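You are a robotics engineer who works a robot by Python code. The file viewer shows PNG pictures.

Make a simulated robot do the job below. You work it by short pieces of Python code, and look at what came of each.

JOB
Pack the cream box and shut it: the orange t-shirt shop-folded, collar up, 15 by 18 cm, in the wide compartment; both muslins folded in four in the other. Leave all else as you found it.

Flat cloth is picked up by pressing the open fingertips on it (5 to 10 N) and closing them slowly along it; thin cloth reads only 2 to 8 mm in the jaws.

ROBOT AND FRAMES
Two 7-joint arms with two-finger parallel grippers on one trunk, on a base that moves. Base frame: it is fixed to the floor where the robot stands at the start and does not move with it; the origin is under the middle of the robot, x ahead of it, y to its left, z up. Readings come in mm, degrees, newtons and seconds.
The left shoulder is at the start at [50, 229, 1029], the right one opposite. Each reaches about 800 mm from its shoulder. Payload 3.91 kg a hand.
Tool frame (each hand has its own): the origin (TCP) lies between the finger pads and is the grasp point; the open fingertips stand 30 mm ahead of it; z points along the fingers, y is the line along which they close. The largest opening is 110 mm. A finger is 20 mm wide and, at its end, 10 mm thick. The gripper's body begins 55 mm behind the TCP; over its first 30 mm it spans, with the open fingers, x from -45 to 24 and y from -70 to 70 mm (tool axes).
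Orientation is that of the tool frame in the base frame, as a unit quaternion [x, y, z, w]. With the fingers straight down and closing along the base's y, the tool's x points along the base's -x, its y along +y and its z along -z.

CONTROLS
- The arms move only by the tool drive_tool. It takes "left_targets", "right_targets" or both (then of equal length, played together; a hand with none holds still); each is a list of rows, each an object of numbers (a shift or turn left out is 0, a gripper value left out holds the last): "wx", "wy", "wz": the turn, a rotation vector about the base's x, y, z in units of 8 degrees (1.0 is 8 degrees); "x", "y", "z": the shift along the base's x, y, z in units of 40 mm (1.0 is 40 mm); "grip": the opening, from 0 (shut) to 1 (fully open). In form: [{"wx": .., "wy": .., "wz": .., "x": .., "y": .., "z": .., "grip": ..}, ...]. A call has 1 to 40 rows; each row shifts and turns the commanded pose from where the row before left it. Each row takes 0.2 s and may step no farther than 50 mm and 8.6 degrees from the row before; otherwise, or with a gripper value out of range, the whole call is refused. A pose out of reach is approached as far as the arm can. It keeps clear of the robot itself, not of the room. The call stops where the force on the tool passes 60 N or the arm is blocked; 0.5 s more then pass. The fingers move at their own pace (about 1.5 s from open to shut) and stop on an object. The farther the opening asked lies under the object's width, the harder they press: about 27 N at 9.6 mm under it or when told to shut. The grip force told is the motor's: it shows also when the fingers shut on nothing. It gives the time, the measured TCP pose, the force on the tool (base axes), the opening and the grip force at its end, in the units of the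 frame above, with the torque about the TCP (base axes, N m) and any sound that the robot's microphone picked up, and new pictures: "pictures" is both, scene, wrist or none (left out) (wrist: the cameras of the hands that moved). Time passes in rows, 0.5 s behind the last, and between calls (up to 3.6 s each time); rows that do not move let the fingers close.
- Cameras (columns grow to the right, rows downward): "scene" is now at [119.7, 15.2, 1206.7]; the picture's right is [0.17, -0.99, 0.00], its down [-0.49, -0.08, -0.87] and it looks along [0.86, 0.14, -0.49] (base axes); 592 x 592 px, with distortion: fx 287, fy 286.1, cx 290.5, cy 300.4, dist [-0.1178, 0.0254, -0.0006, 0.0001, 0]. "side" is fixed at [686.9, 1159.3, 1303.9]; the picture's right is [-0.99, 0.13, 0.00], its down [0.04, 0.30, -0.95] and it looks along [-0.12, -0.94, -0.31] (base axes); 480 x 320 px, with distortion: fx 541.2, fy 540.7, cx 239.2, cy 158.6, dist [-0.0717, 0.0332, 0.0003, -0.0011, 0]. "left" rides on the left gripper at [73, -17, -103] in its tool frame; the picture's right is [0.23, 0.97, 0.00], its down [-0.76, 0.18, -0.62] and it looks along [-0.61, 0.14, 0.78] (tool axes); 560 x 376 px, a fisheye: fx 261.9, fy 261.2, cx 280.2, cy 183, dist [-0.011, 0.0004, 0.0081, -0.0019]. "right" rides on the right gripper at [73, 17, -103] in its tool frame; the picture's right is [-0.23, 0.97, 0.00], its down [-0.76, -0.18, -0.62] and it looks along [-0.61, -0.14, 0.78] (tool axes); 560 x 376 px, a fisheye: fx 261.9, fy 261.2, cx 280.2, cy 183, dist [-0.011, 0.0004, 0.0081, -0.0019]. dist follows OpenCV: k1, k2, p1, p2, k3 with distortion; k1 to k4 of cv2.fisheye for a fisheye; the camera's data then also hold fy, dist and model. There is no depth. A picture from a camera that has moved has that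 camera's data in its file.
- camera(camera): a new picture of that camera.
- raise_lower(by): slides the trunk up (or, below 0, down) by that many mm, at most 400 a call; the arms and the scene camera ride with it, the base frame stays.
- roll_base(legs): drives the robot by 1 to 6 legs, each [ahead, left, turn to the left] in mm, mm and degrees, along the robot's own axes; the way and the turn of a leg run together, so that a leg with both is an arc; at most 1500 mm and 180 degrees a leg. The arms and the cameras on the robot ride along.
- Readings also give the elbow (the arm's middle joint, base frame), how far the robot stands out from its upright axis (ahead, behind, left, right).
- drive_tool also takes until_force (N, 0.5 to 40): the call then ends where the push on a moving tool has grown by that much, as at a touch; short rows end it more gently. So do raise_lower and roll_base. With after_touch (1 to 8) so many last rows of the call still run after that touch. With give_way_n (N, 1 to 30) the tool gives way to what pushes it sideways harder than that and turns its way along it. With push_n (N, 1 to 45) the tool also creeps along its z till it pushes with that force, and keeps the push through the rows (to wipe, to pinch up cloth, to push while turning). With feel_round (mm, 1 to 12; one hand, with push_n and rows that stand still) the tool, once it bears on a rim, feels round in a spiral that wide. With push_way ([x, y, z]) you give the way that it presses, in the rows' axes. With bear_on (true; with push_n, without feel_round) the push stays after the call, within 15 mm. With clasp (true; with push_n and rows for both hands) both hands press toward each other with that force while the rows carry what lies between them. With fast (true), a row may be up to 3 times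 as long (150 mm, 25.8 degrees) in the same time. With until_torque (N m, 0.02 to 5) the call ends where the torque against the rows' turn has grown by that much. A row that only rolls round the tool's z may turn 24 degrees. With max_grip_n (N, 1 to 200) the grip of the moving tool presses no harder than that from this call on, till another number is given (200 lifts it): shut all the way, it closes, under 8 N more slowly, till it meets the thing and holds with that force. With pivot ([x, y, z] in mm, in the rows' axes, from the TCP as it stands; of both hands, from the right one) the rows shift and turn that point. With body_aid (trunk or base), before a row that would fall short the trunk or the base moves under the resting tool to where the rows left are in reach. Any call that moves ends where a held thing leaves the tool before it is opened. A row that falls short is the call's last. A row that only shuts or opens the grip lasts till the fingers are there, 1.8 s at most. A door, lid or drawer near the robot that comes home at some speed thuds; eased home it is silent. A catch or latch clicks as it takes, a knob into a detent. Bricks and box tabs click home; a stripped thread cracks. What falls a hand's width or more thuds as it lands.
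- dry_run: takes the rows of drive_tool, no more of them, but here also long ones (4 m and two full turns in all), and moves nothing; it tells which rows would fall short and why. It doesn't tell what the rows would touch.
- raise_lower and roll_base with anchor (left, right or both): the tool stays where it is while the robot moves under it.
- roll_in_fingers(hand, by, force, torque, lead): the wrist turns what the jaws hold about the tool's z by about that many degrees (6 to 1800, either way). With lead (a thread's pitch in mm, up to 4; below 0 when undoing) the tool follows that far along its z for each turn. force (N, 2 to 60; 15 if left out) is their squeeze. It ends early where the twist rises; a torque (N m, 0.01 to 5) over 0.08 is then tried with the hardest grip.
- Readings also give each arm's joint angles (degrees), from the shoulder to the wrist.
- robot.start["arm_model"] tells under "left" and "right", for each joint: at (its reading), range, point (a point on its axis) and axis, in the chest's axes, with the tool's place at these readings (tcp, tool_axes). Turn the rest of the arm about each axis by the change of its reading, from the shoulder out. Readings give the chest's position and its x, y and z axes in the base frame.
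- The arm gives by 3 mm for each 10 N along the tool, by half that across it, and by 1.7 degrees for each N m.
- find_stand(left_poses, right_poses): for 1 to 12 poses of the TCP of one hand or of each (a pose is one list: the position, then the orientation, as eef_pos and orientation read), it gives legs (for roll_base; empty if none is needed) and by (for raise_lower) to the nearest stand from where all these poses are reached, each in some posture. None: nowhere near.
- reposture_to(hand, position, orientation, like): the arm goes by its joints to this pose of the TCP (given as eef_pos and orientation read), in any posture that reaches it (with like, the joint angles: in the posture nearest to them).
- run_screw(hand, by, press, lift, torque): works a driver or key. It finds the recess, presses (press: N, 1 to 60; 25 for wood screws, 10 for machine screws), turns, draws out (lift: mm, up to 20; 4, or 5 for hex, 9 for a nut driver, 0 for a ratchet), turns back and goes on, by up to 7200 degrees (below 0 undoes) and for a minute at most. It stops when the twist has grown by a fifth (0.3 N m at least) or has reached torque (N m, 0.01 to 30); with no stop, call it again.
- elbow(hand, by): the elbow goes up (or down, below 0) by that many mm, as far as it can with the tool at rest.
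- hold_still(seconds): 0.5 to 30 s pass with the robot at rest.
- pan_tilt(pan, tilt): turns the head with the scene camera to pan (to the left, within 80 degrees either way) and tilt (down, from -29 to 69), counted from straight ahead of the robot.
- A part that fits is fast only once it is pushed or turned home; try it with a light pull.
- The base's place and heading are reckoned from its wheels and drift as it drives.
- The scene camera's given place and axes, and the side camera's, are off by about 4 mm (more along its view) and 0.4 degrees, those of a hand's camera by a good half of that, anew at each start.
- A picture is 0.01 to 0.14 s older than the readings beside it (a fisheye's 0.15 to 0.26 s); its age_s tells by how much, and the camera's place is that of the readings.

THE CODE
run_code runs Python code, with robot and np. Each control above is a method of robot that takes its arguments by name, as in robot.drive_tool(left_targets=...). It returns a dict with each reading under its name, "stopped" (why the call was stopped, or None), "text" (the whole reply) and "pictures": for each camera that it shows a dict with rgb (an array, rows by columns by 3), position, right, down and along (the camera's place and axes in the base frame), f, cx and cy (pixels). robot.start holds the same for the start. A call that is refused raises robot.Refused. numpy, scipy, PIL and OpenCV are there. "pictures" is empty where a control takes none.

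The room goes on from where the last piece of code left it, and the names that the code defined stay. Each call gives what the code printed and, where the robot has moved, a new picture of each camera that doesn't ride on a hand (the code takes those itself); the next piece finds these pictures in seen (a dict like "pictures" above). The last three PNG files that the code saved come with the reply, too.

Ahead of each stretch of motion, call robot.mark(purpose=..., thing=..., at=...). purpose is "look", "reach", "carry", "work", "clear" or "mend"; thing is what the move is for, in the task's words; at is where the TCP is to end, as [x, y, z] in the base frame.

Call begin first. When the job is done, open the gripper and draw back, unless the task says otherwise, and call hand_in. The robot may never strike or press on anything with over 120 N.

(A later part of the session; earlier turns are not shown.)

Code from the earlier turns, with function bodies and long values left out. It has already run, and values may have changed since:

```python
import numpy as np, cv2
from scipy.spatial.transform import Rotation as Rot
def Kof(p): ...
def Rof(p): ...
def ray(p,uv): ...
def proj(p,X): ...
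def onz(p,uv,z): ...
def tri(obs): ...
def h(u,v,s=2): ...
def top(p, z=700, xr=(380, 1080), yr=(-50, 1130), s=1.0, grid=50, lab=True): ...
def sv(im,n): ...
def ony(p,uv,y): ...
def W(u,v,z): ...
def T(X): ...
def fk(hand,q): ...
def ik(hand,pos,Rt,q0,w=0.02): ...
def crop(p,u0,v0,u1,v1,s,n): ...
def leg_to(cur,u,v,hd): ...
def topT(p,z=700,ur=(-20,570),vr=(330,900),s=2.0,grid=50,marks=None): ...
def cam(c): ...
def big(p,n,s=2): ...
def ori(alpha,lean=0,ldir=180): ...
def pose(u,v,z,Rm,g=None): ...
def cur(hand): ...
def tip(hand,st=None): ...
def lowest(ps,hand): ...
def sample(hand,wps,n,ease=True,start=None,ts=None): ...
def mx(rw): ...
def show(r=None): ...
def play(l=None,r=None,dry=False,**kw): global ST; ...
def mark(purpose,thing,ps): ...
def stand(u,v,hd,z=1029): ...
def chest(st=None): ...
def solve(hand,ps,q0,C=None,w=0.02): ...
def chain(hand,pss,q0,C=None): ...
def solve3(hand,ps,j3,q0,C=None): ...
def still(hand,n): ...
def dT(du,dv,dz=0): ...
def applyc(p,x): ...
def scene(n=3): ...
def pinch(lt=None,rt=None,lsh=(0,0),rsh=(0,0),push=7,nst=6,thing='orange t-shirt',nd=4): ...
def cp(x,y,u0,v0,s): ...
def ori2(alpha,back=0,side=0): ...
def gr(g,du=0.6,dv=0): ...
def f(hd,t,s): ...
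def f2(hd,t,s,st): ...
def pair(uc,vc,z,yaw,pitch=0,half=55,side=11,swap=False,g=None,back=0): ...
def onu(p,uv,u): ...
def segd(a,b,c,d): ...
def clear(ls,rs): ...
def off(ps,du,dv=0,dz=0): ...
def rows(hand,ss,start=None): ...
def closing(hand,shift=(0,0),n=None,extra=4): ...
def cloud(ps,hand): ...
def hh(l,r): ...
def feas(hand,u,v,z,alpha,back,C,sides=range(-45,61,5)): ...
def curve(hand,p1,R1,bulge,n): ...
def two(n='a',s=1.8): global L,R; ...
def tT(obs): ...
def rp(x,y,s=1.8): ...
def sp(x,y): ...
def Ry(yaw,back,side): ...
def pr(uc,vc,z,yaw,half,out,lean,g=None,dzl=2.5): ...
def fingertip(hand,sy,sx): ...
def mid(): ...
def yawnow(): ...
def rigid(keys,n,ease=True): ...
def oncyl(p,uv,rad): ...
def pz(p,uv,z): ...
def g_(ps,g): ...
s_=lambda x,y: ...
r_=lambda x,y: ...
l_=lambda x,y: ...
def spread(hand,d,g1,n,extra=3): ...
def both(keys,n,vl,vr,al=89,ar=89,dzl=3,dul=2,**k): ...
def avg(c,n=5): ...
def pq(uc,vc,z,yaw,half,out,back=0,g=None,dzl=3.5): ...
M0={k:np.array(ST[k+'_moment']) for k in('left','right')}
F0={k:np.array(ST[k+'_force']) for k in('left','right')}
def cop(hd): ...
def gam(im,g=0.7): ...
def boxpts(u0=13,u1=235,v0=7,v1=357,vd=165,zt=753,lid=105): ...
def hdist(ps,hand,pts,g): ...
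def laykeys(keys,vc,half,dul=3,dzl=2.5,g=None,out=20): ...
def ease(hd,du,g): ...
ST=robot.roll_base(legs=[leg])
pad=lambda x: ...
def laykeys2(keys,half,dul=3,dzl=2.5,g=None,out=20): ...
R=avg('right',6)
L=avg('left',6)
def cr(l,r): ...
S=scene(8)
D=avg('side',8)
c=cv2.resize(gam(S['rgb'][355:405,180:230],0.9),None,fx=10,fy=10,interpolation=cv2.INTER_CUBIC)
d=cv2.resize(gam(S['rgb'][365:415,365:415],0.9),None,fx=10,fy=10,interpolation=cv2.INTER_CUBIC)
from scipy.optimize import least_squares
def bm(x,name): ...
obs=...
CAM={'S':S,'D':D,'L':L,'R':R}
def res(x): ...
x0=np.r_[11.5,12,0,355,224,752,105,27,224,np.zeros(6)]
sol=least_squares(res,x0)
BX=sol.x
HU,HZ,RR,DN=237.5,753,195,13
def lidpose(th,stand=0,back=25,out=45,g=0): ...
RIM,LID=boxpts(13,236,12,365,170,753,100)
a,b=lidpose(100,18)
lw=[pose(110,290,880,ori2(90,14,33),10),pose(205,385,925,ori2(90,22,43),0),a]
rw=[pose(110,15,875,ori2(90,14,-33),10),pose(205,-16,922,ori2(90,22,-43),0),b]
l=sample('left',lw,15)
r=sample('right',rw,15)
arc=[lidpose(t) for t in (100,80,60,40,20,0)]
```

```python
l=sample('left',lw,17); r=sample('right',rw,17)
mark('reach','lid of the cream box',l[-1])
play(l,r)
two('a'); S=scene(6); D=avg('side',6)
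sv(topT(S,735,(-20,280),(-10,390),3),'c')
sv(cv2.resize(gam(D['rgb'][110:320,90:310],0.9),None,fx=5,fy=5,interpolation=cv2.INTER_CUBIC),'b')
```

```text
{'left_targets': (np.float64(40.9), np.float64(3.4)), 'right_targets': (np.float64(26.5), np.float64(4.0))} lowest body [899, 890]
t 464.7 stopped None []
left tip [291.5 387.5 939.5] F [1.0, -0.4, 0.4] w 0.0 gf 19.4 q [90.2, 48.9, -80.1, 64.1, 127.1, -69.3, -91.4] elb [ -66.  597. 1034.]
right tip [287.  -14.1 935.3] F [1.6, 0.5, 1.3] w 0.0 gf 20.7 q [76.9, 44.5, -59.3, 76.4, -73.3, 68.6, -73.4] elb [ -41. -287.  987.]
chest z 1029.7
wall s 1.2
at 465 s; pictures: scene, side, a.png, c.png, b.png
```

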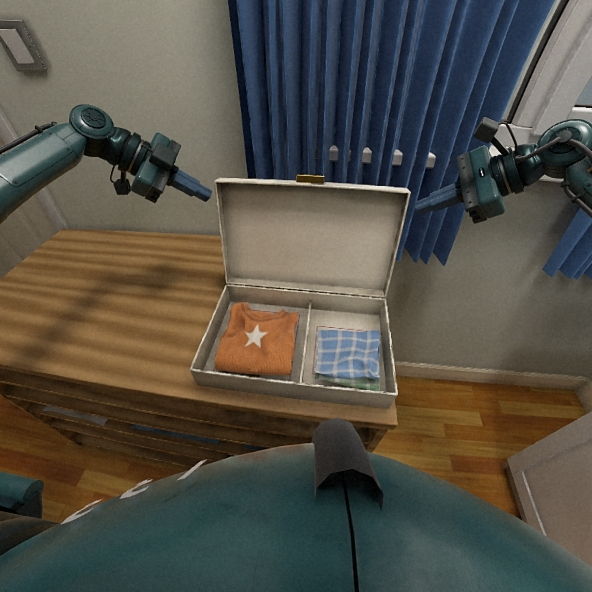

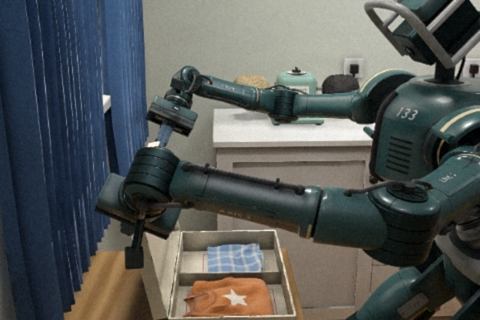

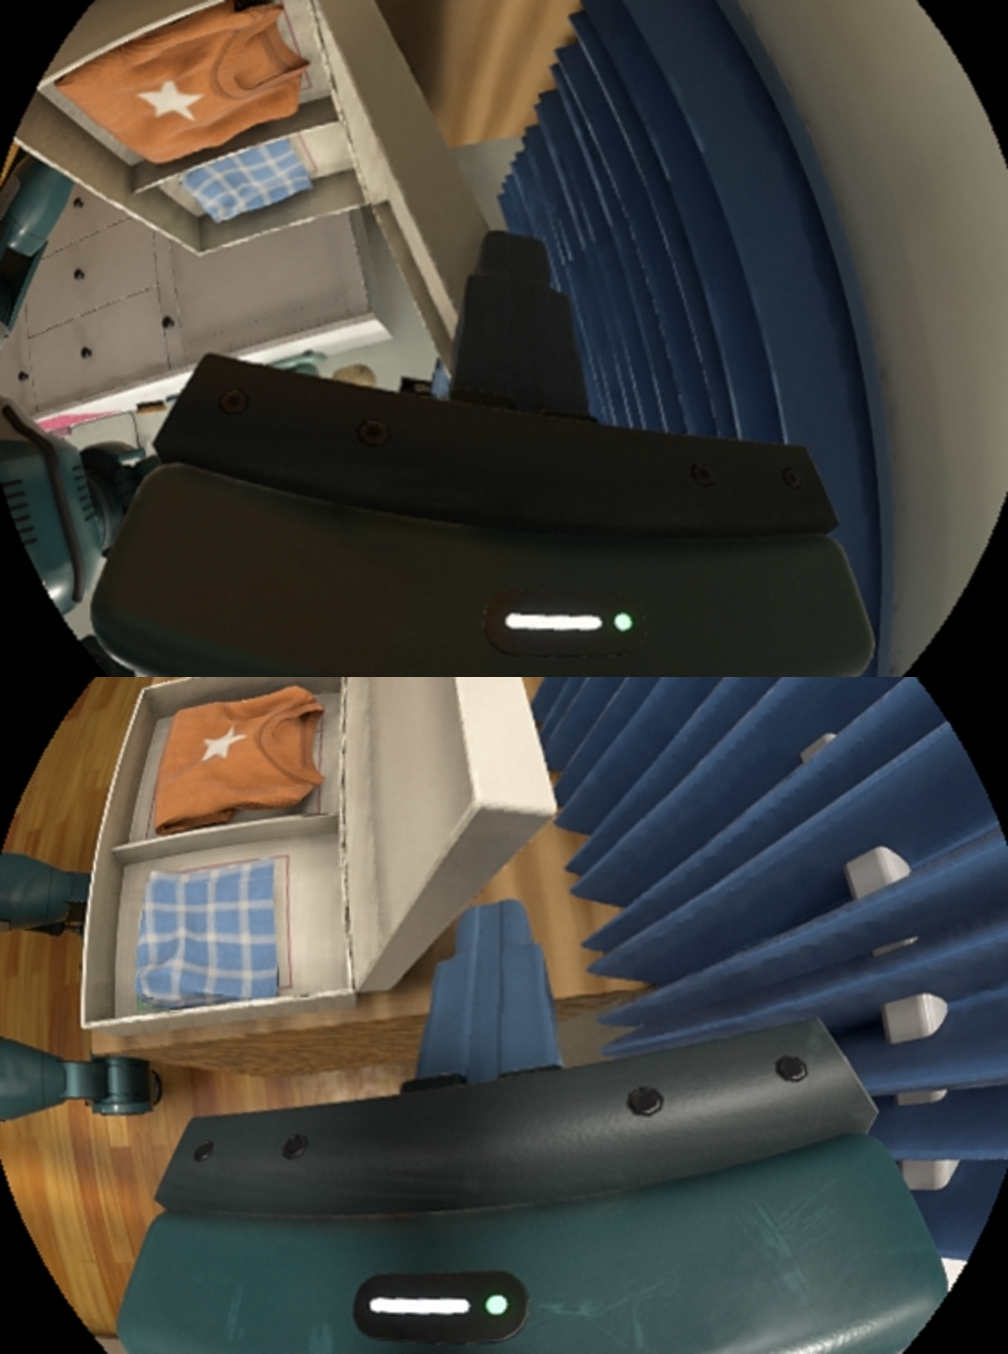

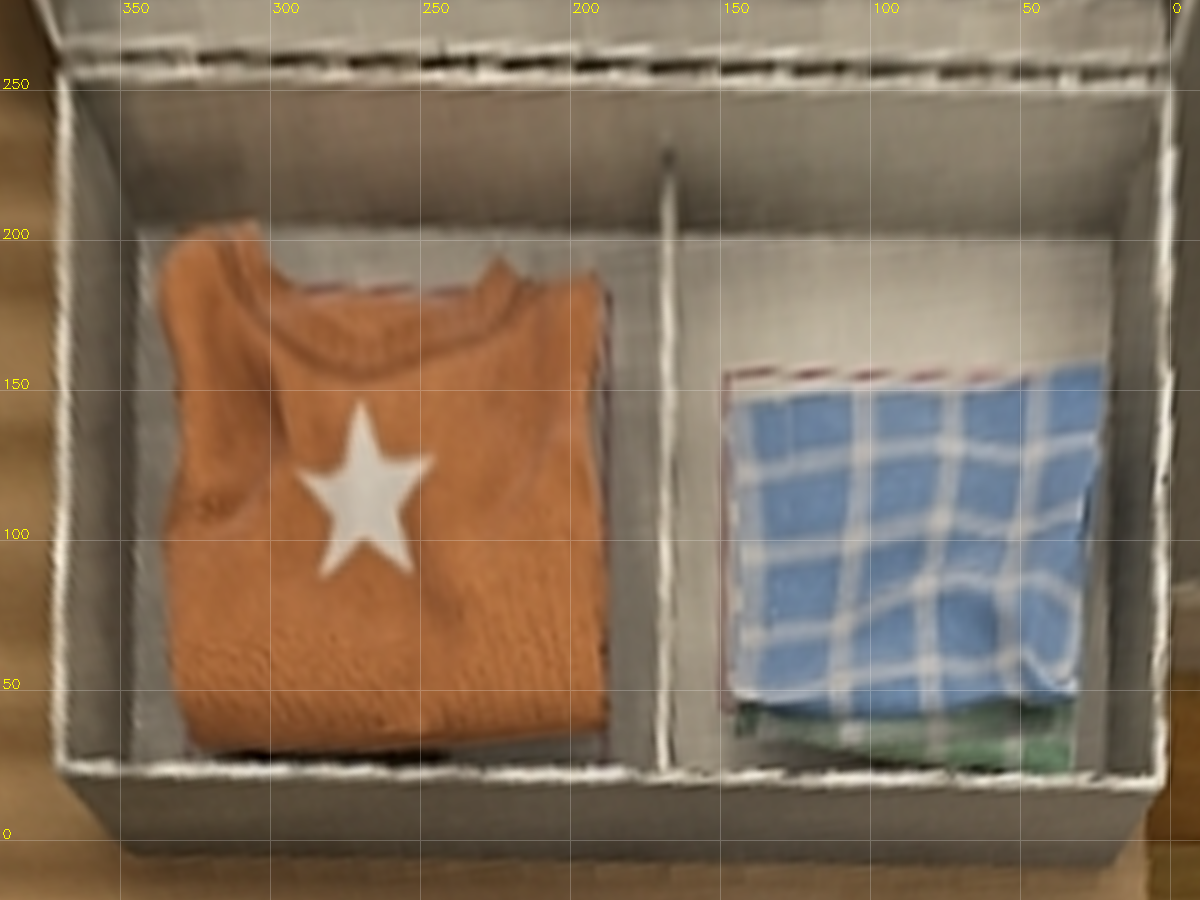

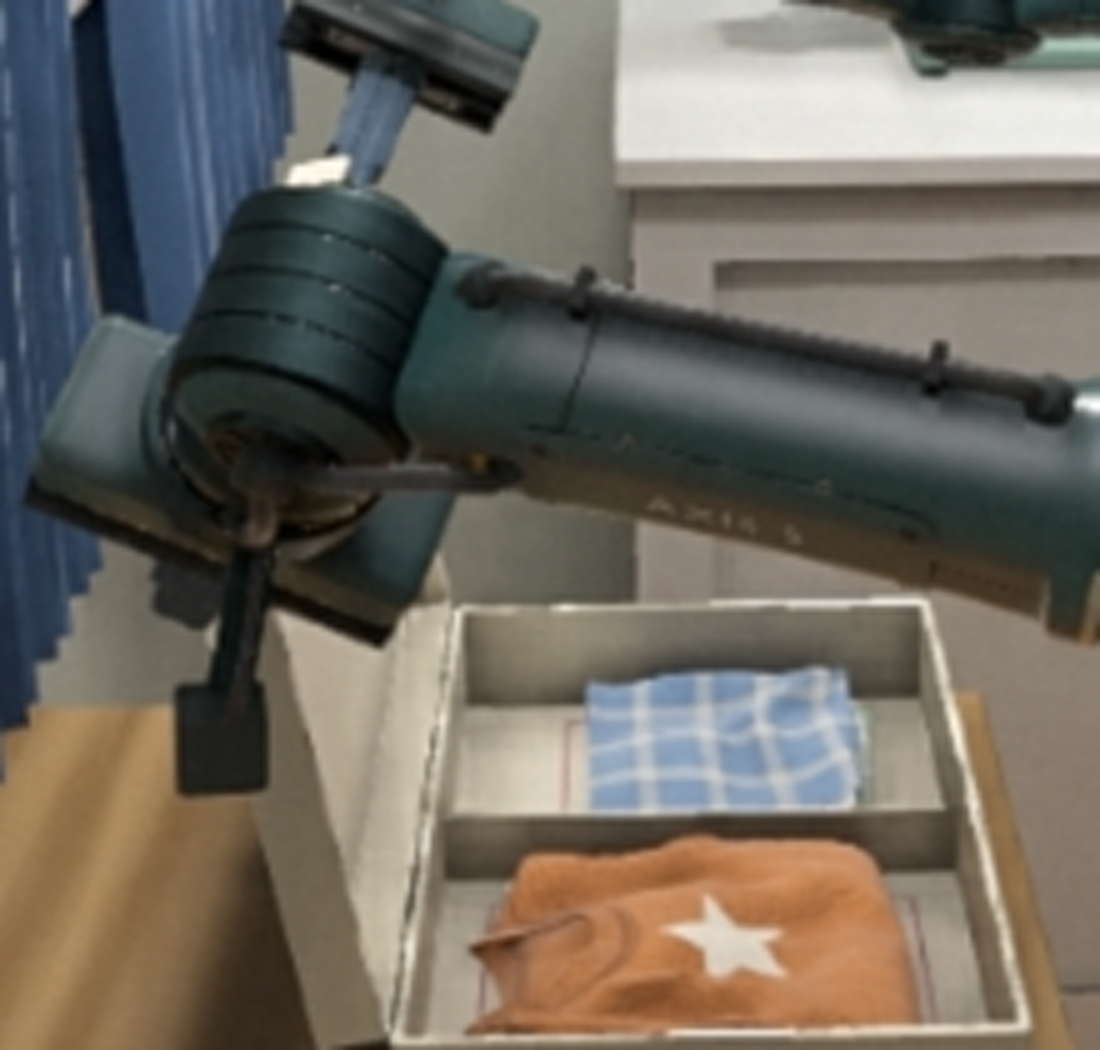

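```python
def ov(p,hd):
    im=cv2.resize(p['rgb'],None,fx=3,fy=3,interpolation=cv2.INTER_CUBIC); o=dT(4,-3,3) if hd=='L' else np.zeros(3)
    pts=[bm(BX,n+hd)+o for n in('fr','lr','lo')]; pts.append(pts[0]+pts[2]-pts[1]); pts.append(pts[0])
    for a,b in zip(pts[:-1],pts[1:]):
        for q in proj(p,np.linspace(a,b,25)): cv2.circle(im,tuple(((q+.5)*3).astype(int)),1,(0,255,0),-1)
    ps=lidpose(100)[0 if hd=='L' else 1]
    for y in(-10,0,10):
        q=proj(p,(ps[0]+ps[1].apply([-10 if hd=='L' else 10,y,30]))[None])[0]; cv2.circle(im,tuple(((q+.5)*3).astype(int)),3,(255,0,0),-1)
    return im[0:700,450:1100]
sv(np.hstack([ov(L,'L'),ov(R,'R')]),'a')
```

```text
at 465 s; pictures: a.png
```

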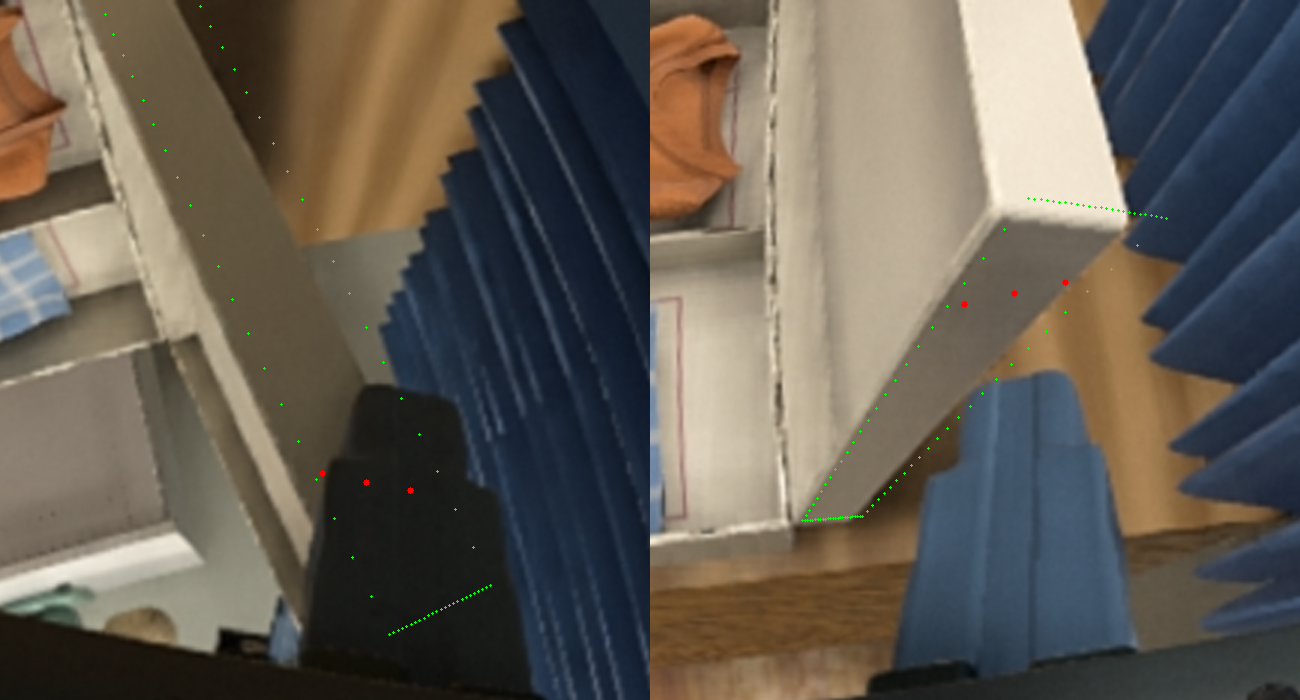

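```python
def onv(p,uv,v):
    a=T(p['position']); 
    X=onz(p,np.array([uv]),a[2]-100)[0]; d=T(X)-a
    return (a+d*(v-a[1])/d[1]).round(1)
cl=lambda x,y: np.array([(x+450+.5)/3-.5,(y+.5)/3-.5]); crr=lambda x,y: cl(x-650,y)
print(T(L['position']),T(R['position']))
for v in(9,12,15):
    print(v,[onv(R,crr(*q),v) for q in[(997,208),(1127,225),(799,522),(862,518),(792,527)]],onv(R,rp(83,1026),v))
for v in(360,363,366):
    print(v,[onv(L,cl(*q),v) for q in[(75,0),(198,272),(310,520),(175,0),(300,248),(362,380)]])
print('L box right corners',onv(L,h(200,253,1.8),8.5),onv(L,h(366,206,1.8),8.5),'near left',onv(L,h(39,88,1.8),363))
```

```text
[259.31650862 533.6346675  970.4       ] [ 241.53587554  -56.33001711 1074.1       ]
9 [array([273. ,   9. , 976.2]), array([296. ,   9. , 971.8]), array([237.6,   9. , 758.6]), array([264. ,   9. , 751.5]), array([234.4,   9. , 750.1])] [ 21.4   9.  763.8]
12 [array([274.4,  12. , 971.7]), array([298.5,  12. , 967.1]), array([237.5,  12. , 744.1]), array([265.1,  12. , 736.7]), array([234. ,  12. , 735.3])] [ 11.2  12.  749.5]
15 [array([275.8,  15. , 967.2]), array([301. ,  15. , 962.4]), array([237.3,  15. , 729.6]), array([266.1,  15. , 721.9]), array([233.7,  15. , 720.4])] [  1.1  15.  735.3]
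360 [array([243.2, 360. , 780.4]), array([263. , 360. , 885.4]), array([274.1, 360. , 950.6]), array([272.3, 360. , 790.7]), array([288.4, 360. , 885. ]), array([294.2, 360. , 921.8])]
363 [array([243.5, 363. , 783.7]), array([263. , 363. , 886.8]), array([273.9, 363. , 951. ]), array([272.1, 363. , 793.8]), array([287.9, 363. , 886.5]), array([293.6, 363. , 922.7])]
366 [array([243.8, 366. , 786.9]), array([262.9, 366. , 888.3]), array([273.6, 366. , 951.3]), array([271.9, 366. , 796.9]), array([287.4, 366. , 887.9]), array([293. , 366. , 923.5])]
L box right corners [ 14.5   8.5 756.7] [233.1   8.5 761.6] near left [ 69.7 363.  761. ]
at 465 s; pictures: none, as the robot has not moved
```

```python
HU,HZ,DN=235.7,751.5,12.4
a,b=lidpose(99.7,3.5)
mark('reach','lid of the cream box',a)
play(sample('left',[a],3),sample('right',[b],3))
for hd in('left','right'):
    M0[hd]=np.array(ST[hd+'_moment']); F0[hd]=np.array(ST[hd+'_force'])
mark('work','lid of the cream box',lidpose(99.7)[0])
play(still('left',4),still('right',4),push_n=6,clasp=True)
print(ST['text'][:400])
def contact(hd): 
    c=cur(hd); return T(c[0]+c[1].apply([-10 if hd=='left' else 10,0,30])).round(1)
print(contact('left'),contact('right'))
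two('a')
```

```text
{'left_targets': (np.float64(7.3), np.float64(0.2)), 'right_targets': (np.float64(7.5), np.float64(0.0))} lowest body [936, 931]
t 465.7 stopped None []
left tip [288.4 374.4 937.8] F [0.9, -0.1, 0.2] w 0.0 gf 19.8 q [90.1, 49.1, -80.4, 67.5, 125.7, -67.1, -88.5] elb [ -68.  597. 1033.]
right tip [2.841e+02 4.000e-01 9.353e+02] F [1.2, 0.3, 1.1] w 0.0 gf 20.9 q [77.0, 43.9, -59.8, 78.3, -74.4, 67.4, -71.0] elb [ -38. -284.  987.]
chest z 1029.7
wall s 0.3
{'left_targets': (np.float64(0.0), np.float64(0.0)), 'right_targets': (np.float64(0.0), np.float64(0.0))} lowest body [937, 931]
t 466.6 stopped None []
left tip [288.4 373.4 937.3] F [1.5, 6.9, 0.3] w 0.0 gf 20.0 q [90.1, 49.2, -80.3, 68.0, 125.0, -66.8, -87.7] elb [ -67.  597. 1034.]
right tip [285.3   1.9 935.4] F [0.5, -5.6, 0.8] w 0.0 gf 21.2 q [77.2, 43.6, -60.0, 78.2, -74.9, 67.3, -70.4] elb [ -37. -283.  987.]
chest z 1029.7
wall s 0.8
clock: 466.6
left_eef_pos: [742.5, 374.9, 956.7]
left_orientation: [0.722, 0.55, -0.137, 0.397]
left_force: [1.5, 6.9, 0.3]
left_mean force: [1.3, 5.17, 0.34]
left_moment: [0.11, 0.1, -0.04]
left_grip_width: 0.0
left_grasp_force: 20.0
left_joint angles: [90.1, 49.2, -80.3, 68.0, 125.0, -66.8, -87.7]
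left_elbow: [416.0, 609.0, 1034.0]
right_eef_pos: [701.2, -36.6, 954.7]
right_orientation: [0.614, 
[285.5 366.3 943.6] [282.3   9.  941.8]
at 467 s; pictures: scene, side, a.png
```

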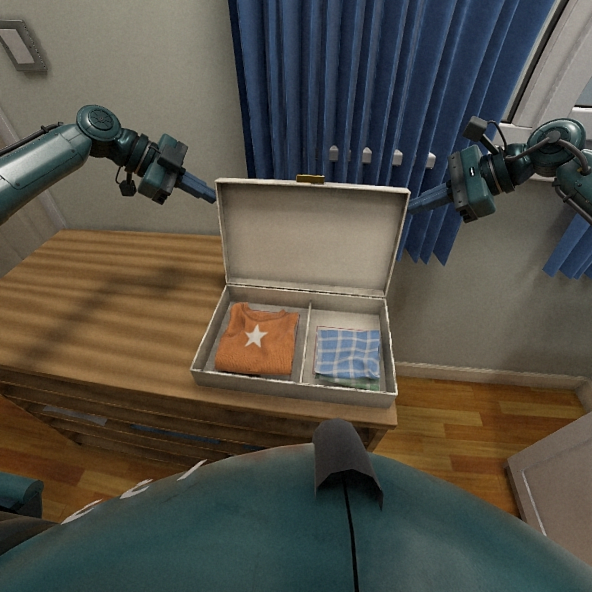

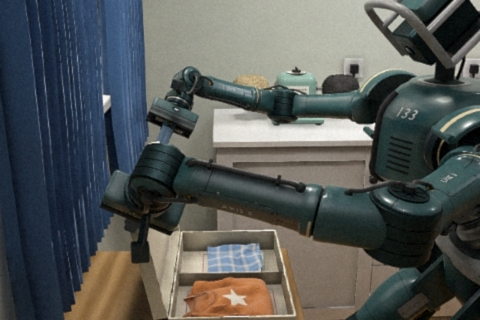

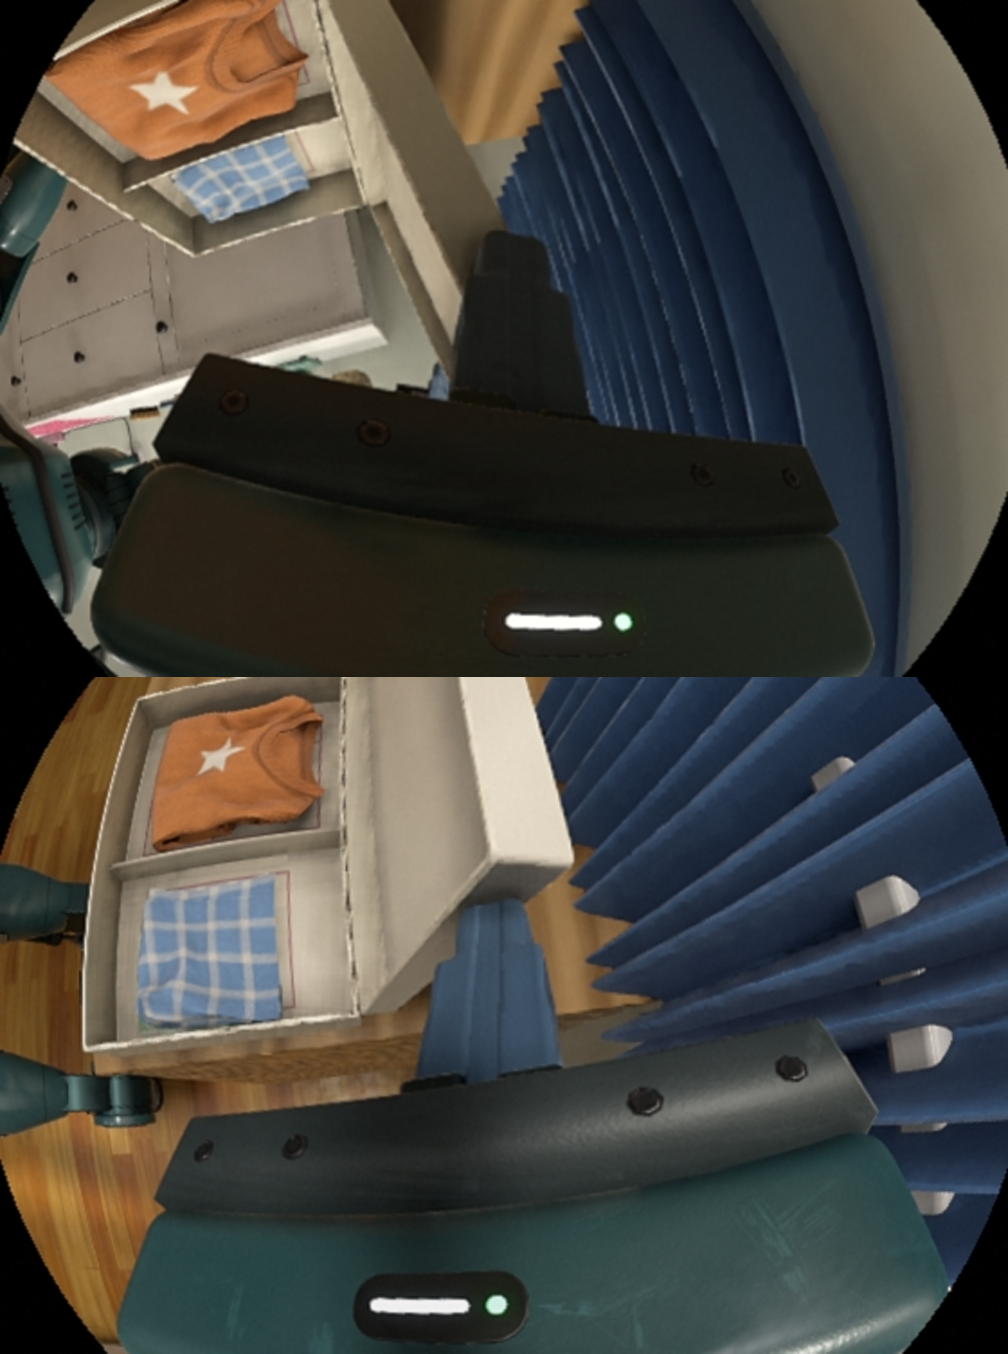

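```python
C0={hd:contact(hd) for hd in('left','right')}; HG={'left':np.array([239.7,754.5]),'right':np.array([235.7,751.5])}; TH0=99.7
def arcd(hd,th):
    d=np.radians(TH0-th); q=C0[hd][[0,2]]-HG[hd]
    return np.array([q[0]*np.cos(d)-q[1]*np.sin(d),q[0]*np.sin(d)+q[1]*np.cos(d)])+HG[hd]
def swing(t0,t1,n,e0=True,e1=True):
    k=np.arange(1,n+1)/n; k=k-0.6*np.sin(2*np.pi*k)/(2*np.pi); out=[]
    for hd in('left','right'):
        c=cur(hd); s=arcd(hd,t0)
        out.append([(c[0]+dT((arcd(hd,t0+(t1-t0)*x)-s)[0],0,(arcd(hd,t0+(t1-t0)*x)-s)[1]),c[1],None) for x in k])
    return out
print(arcd('left',0),arcd('right',0))
S0=scene(4)
l,r=swing(99.7,72,8)
mark('work','lid of the cream box',l[-1])
play(l,r,push_n=6,clasp=True)
print(contact('left'),contact('right'),arcd('left',72),arcd('right',72),ST['left_moment'],ST['right_moment'])
two('a'); S=scene(4)
sv(np.vstack([cv2.resize(p['rgb'][340:420,170:420],None,fx=4,fy=4,interpolation=cv2.INTER_CUBIC) for p in(S0,S)]),'b')
```

```text
[ 45.58666041 767.78387721] [ 40.26902474 765.37025273]
{'left_targets': (np.float64(18.1), np.float64(0.0)), 'right_targets': (np.float64(18.2), np.float64(0.0))} lowest body [937, 932]
t 468.6 stopped None []
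left tip [195.6 371.6 938.3] F [1.8, 6.9, 1.6] w 0.0 gf 20.2 q [87.8, 65.8, -78.1, 95.4, 122.5, -61.1, -77.3] elb [-140.  649. 1028.]
right tip [190.7   3.7 937.3] F [0.0, -4.4, 3.4] w 0.0 gf 21.1 q [72.2, 57.8, -58.1, 104.4, -75.7, 61.8, -58.2] elb [ -94. -336.  985.]
chest z 1029.7
wall s 2.2
[192.7 364.4 944.7] [187.7  10.7 943.7] [192.34939721 943.21770032] [188.49990166 941.65204631] [0.09, 0.05, 0.03] [-0.14, 0.11, 0.04]
at 469 s; pictures: scene, side, a.png, b.png
```

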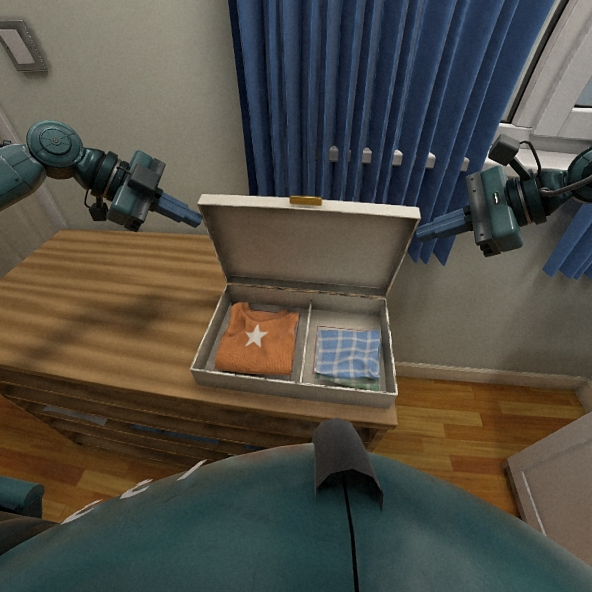

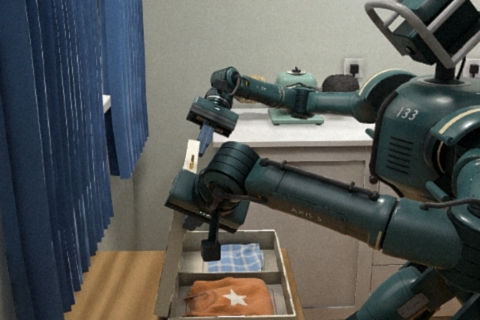

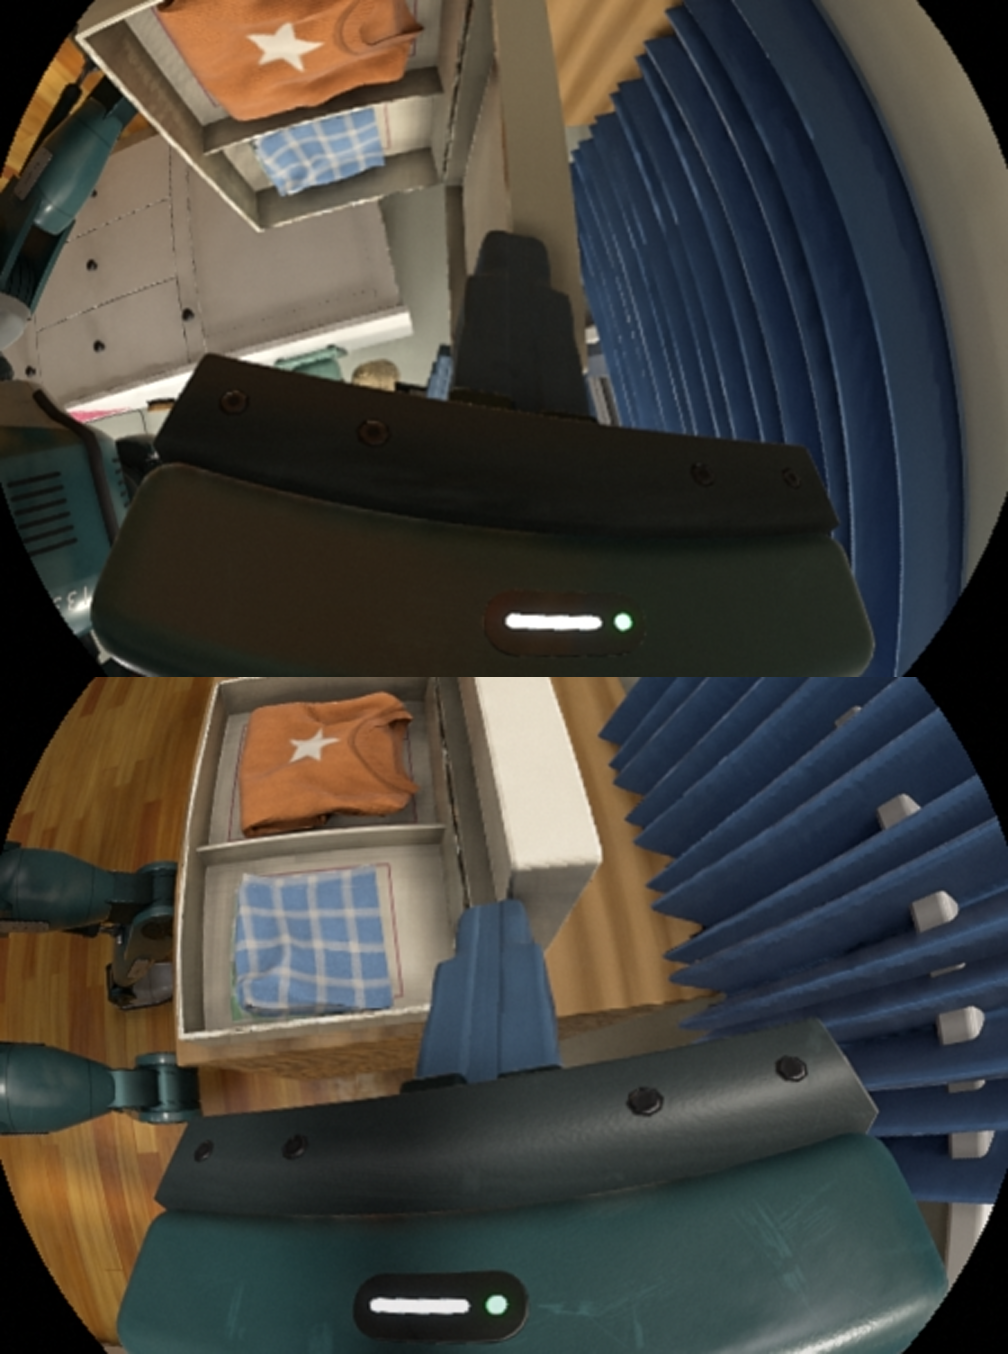

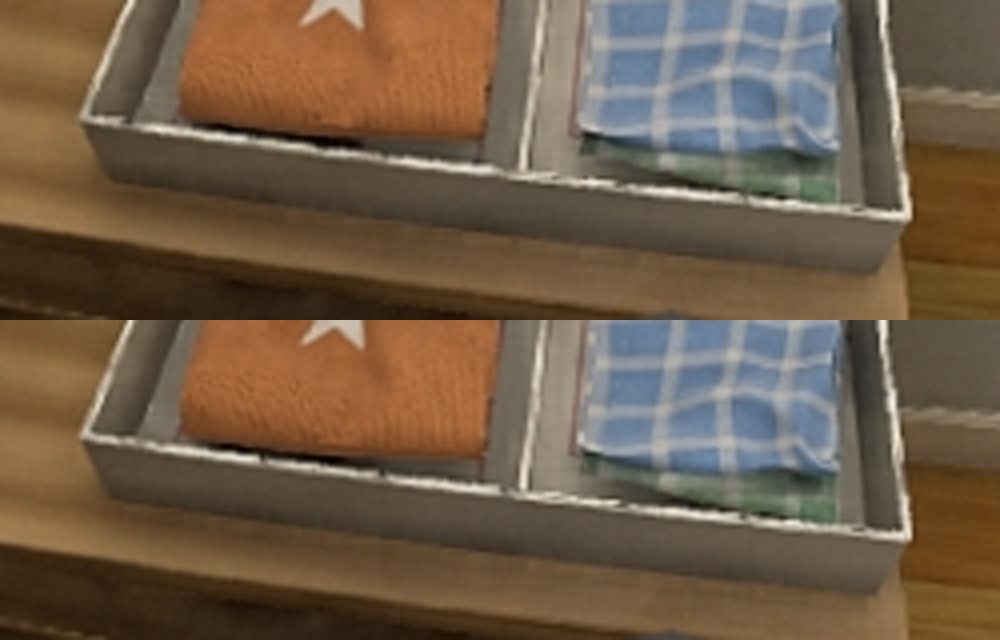

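```python
L=avg('left',5); R=avg('right',5); S=scene(5)
for q in [(512,866),(601,862),(548,950)]: print(onv(R,rp(*q),11))
for q in [(490,0),(515,232),(548,0),(578,232)]: print(onv(L,h(*q,1.8),363))
print(contact('left'),contact('right'))
a=cv2.resize(gam(L['rgb'][90:230,230:360],0.6),None,fx=5,fy=5,interpolation=cv2.INTER_CUBIC)
b=cv2.resize(gam(R['rgb'][60:200,230:360],0.9),None,fx=5,fy=5,interpolation=cv2.INTER_CUBIC)
sv(np.hstack([a,b]),'a')
a=cv2.resize(gam(S['rgb'][185:245,170:230],0.8),None,fx=10,fy=10,interpolation=cv2.INTER_CUBIC)
b=cv2.resize(gam(S['rgb'][195:255,390:450],0.8),None,fx=10,fy=10,interpolation=cv2.INTER_CUBIC)
sv(np.hstack([a,b]),'b'); print(ST['text'])
```

```text
[184.6  11.  971.6]
[209.7  11.  973.6]
[230.4  11.  879.3]
[224.4 363.  818.8]
[203.7 363.  929.7]
[251.5 363.  821. ]
[226.4 363.  934.5]
[192.7 364.4 944.7] [187.7  10.7 943.7]
clock: 468.6
left_eef_pos: [649.9, 381.7, 957.6]
left_orientation: [0.72, 0.551, -0.138, 0.399]
left_force: [1.8, 6.9, 1.6]
left_moment: [0.09, 0.05, 0.03]
left_grip_width: 0.0
left_grasp_force: 20.2
left_joint angles: [87.8, 65.8, -78.1, 95.4, 122.5, -61.1, -77.3]
left_elbow: [348.2, 667.0, 1028.0]
right_eef_pos: [607.2, -26.2, 956.5]
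right_orientation: [0.611, 0.669, 0.412, -0.101]
right_force: [0.0, -4.4, 3.4]
right_moment: [-0.14, 0.11, 0.04]
right_grip_width: 0.0
right_grasp_force: 21.1
right_joint angles: [72.2, 57.8, -58.1, 104.4, -75.7, 61.8, -58.2]
right_elbow: [303.0, -318.2, 985.1]
left joints allow a turn about the tool's z of: [100.0, -260.0]
right joints allow a turn about the tool's z of: [230.0, -110.0]
trunk travel left (down, up): [-250.0, 253.0]
robot x, y, heading: [117.6, 182.6, -4.3]
stands out: [560.0, 300.0, 570.0, 550.0]
chest position: [115.1, 179.9, 1029.7]
chest axes: [[0.9972, -0.0753, 0.0004], [0.0753, 0.9972, -0.0002], [-0.0004, 0.0003, 1.0]]
head pan, tilt: [6.1, 44.9]
at 469 s; pictures: a.png, b.png
```

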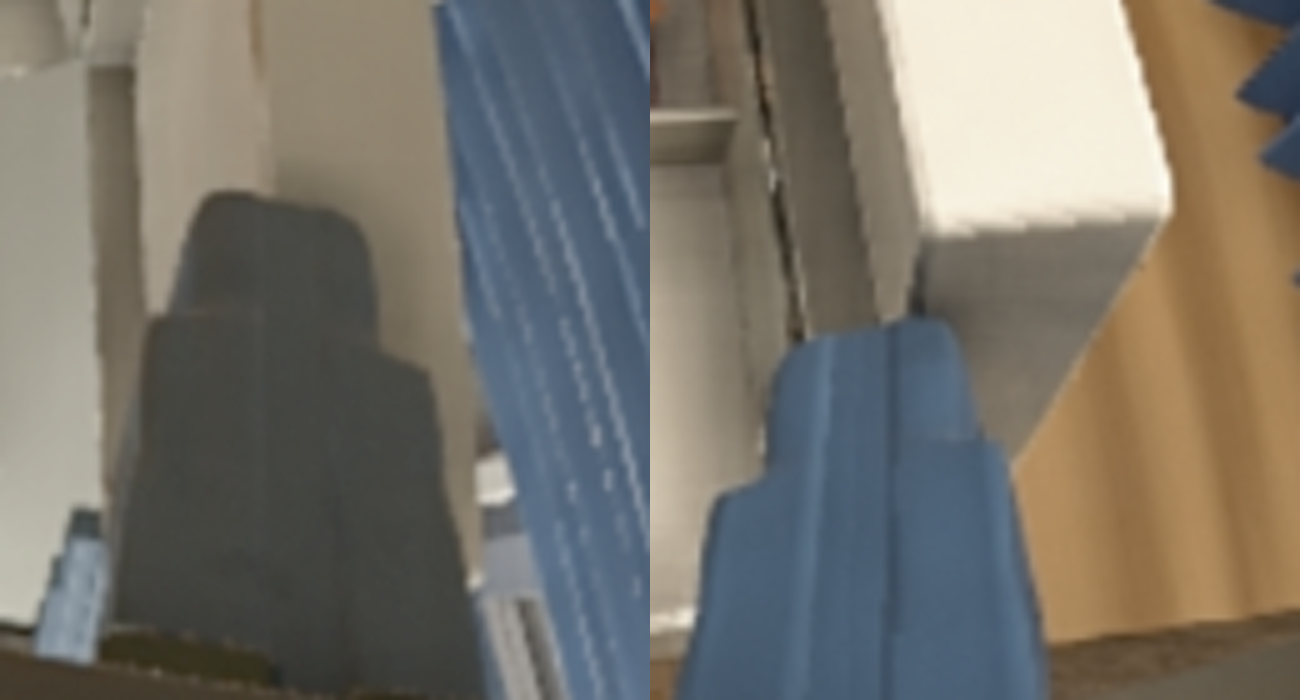

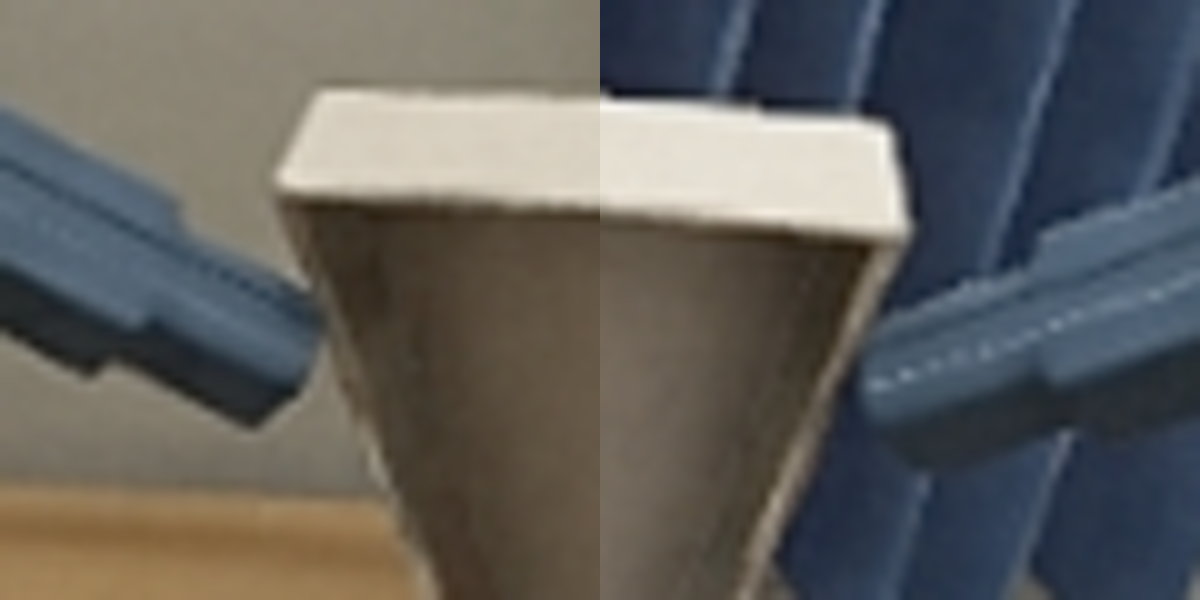

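```python
def reseat(hd,d,sg):
    c=cur(hd); n=np.array([np.sin(np.radians(77)),np.cos(np.radians(77))])*d
    return [(c[0]+dT(*q),c[1],None) for q in[(0,sg*5,0),(n[0]*.45,sg*6,n[1]*.45),(n[0],sg*4,n[1]),(n[0],0,n[1])]]
a=reseat('left',21,1); b=reseat('right',18,-1)
l=a+[a[-1]]*5; r=still('right',5)+b
mark('mend','lid of the cream box',a[-1])
play(l,r)
print(contact('left'),contact('right'))
two('a')
for q in [(512,866),(601,862)]: print(onv(R,rp(*q),11))
```

```text
{'left_targets': (np.float64(11.7), np.float64(0.0)), 'right_targets': (np.float64(10.1), np.float64(0.0))} lowest body [937, 933]
t 470.8 stopped None []
left tip [216.  370.4 943.1] F [2.2, 4.9, 1.0] w 0.0 gf 20.0 q [88.0, 62.0, -77.3, 89.8, 122.6, -63.1, -78.6] elb [-123.  640. 1028.]
right tip [208.9   2.2 938.6] F [-0.3, -6.6, 0.2] w 0.0 gf 21.1 q [73.3, 55.0, -58.2, 99.7, -75.8, 63.7, -59.9] elb [ -82. -327.  985.]
chest z 1029.7
wall s 10.3
[213.1 363.3 949.5] [205.9   9.4 944.9]
[204.2  11.  969.7]
[230.   11.  971.6]
at 471 s; pictures: scene, side, a.png
```

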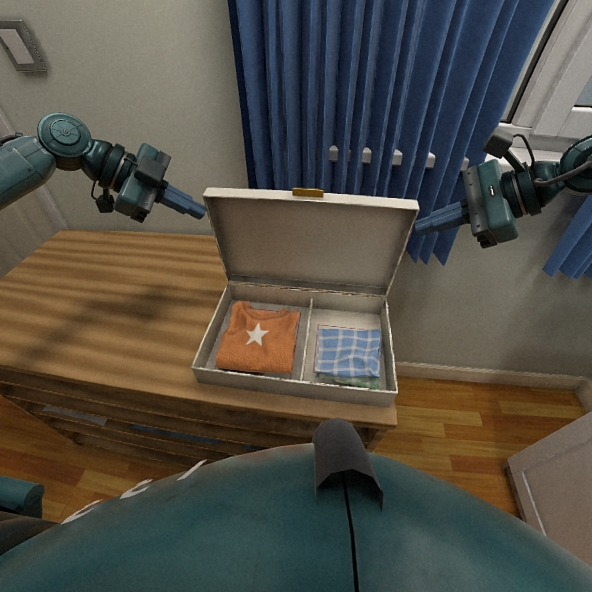

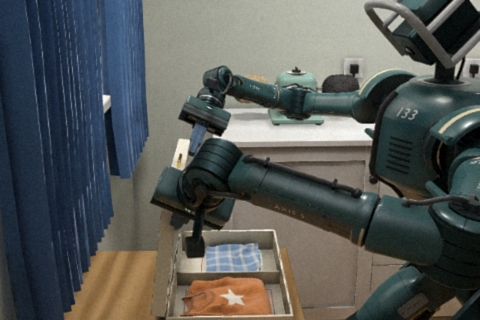

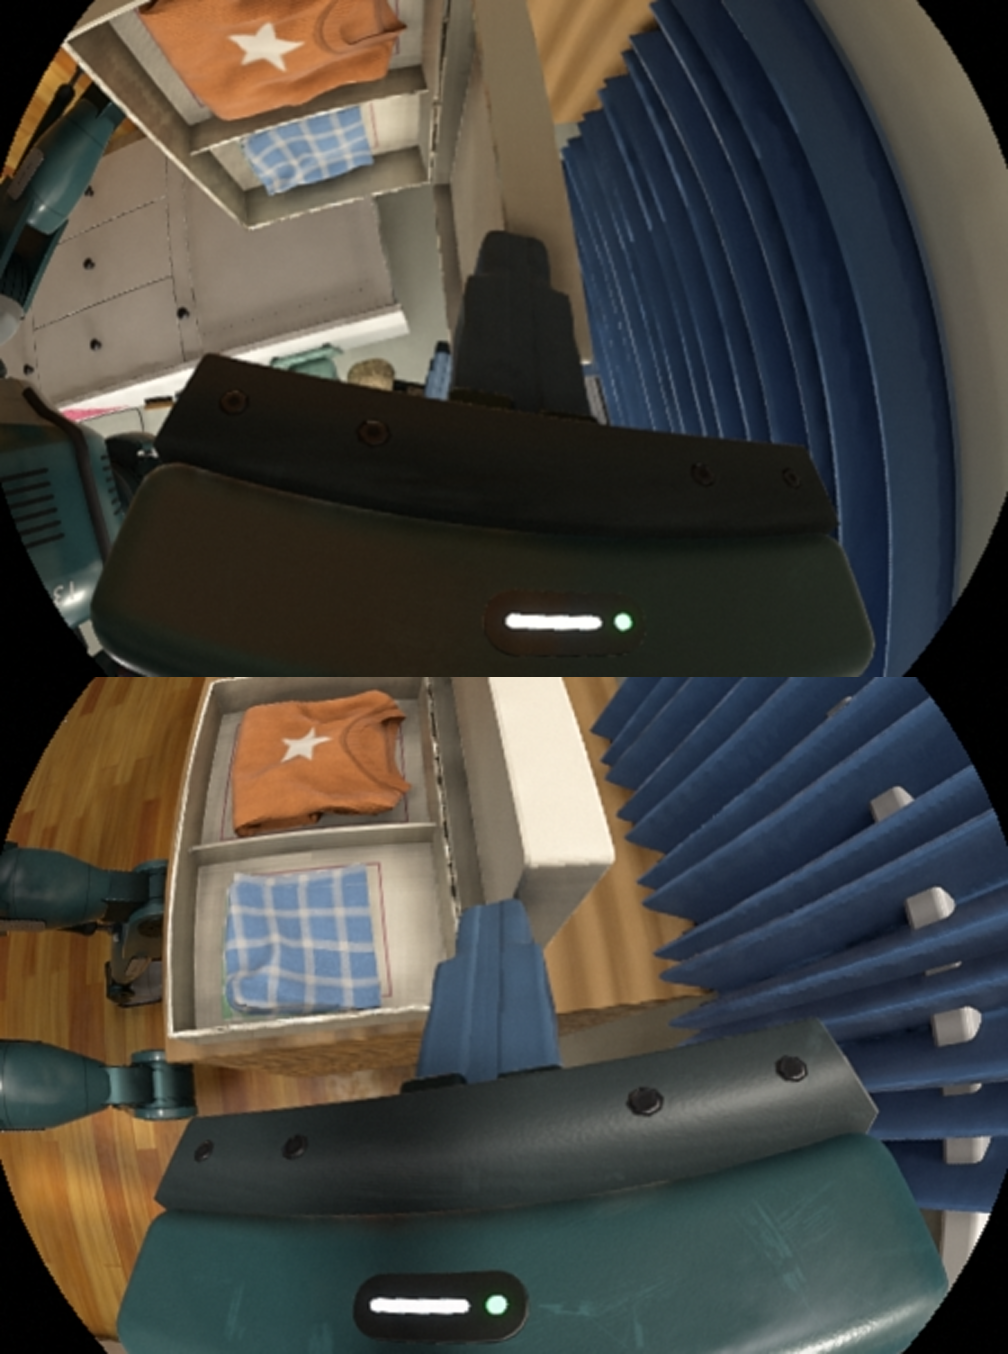

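```python
L=avg('left',5); R=avg('right',5); S=scene(5)
print('R lid',[onv(R,rp(*q),10) for q in [(525,866),(613,861),(548,945)]],'box',[onv(R,rp(*q),10) for q in[(168,1037),(430,1016)]])
print('L lid',[onv(L,h(*q,1.8),363) for q in [(474,0),(506,230),(528,0),(572,232)]])
print(contact('left'),contact('right'),ST['left_moment'],ST['right_moment'])
a=cv2.resize(gam(L['rgb'][90:230,230:360],0.6),None,fx=5,fy=5,interpolation=cv2.INTER_CUBIC)
b=cv2.resize(gam(R['rgb'][60:200,230:360],0.9),None,fx=5,fy=5,interpolation=cv2.INTER_CUBIC)
sv(np.hstack([a,b]),'a')
a=cv2.resize(gam(S['rgb'][175:235,175:235],0.8),None,fx=10,fy=10,interpolation=cv2.INTER_CUBIC)
b=cv2.resize(gam(S['rgb'][190:250,388:448],0.8),None,fx=10,fy=10,interpolation=cv2.INTER_CUBIC)
sv(np.hstack([a,b]),'b')
sv(np.vstack([topT(p,752,(-40,280),(-30,400),2,20) for p in(S0,S)]),'c')
```

```text
R lid [array([207. ,  10. , 971.6]), array([232.2,  10. , 974.4]), array([246.3,  10. , 885.4])] box [array([ 14.2,  10. , 755.4]), array([216.1,  10. , 680.6])]
L lid [array([236.9, 363. , 824.3]), array([220.9, 363. , 933.4]), array([261.1, 363. , 826.9]), array([244., 363., 939.])]
[213.1 363.3 949.5] [205.9   9.4 944.9] [0.09, 0.09, 0.02] [-0.24, 0.17, -0.01]
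at 471 s; pictures: a.png, b.png, c.png
```

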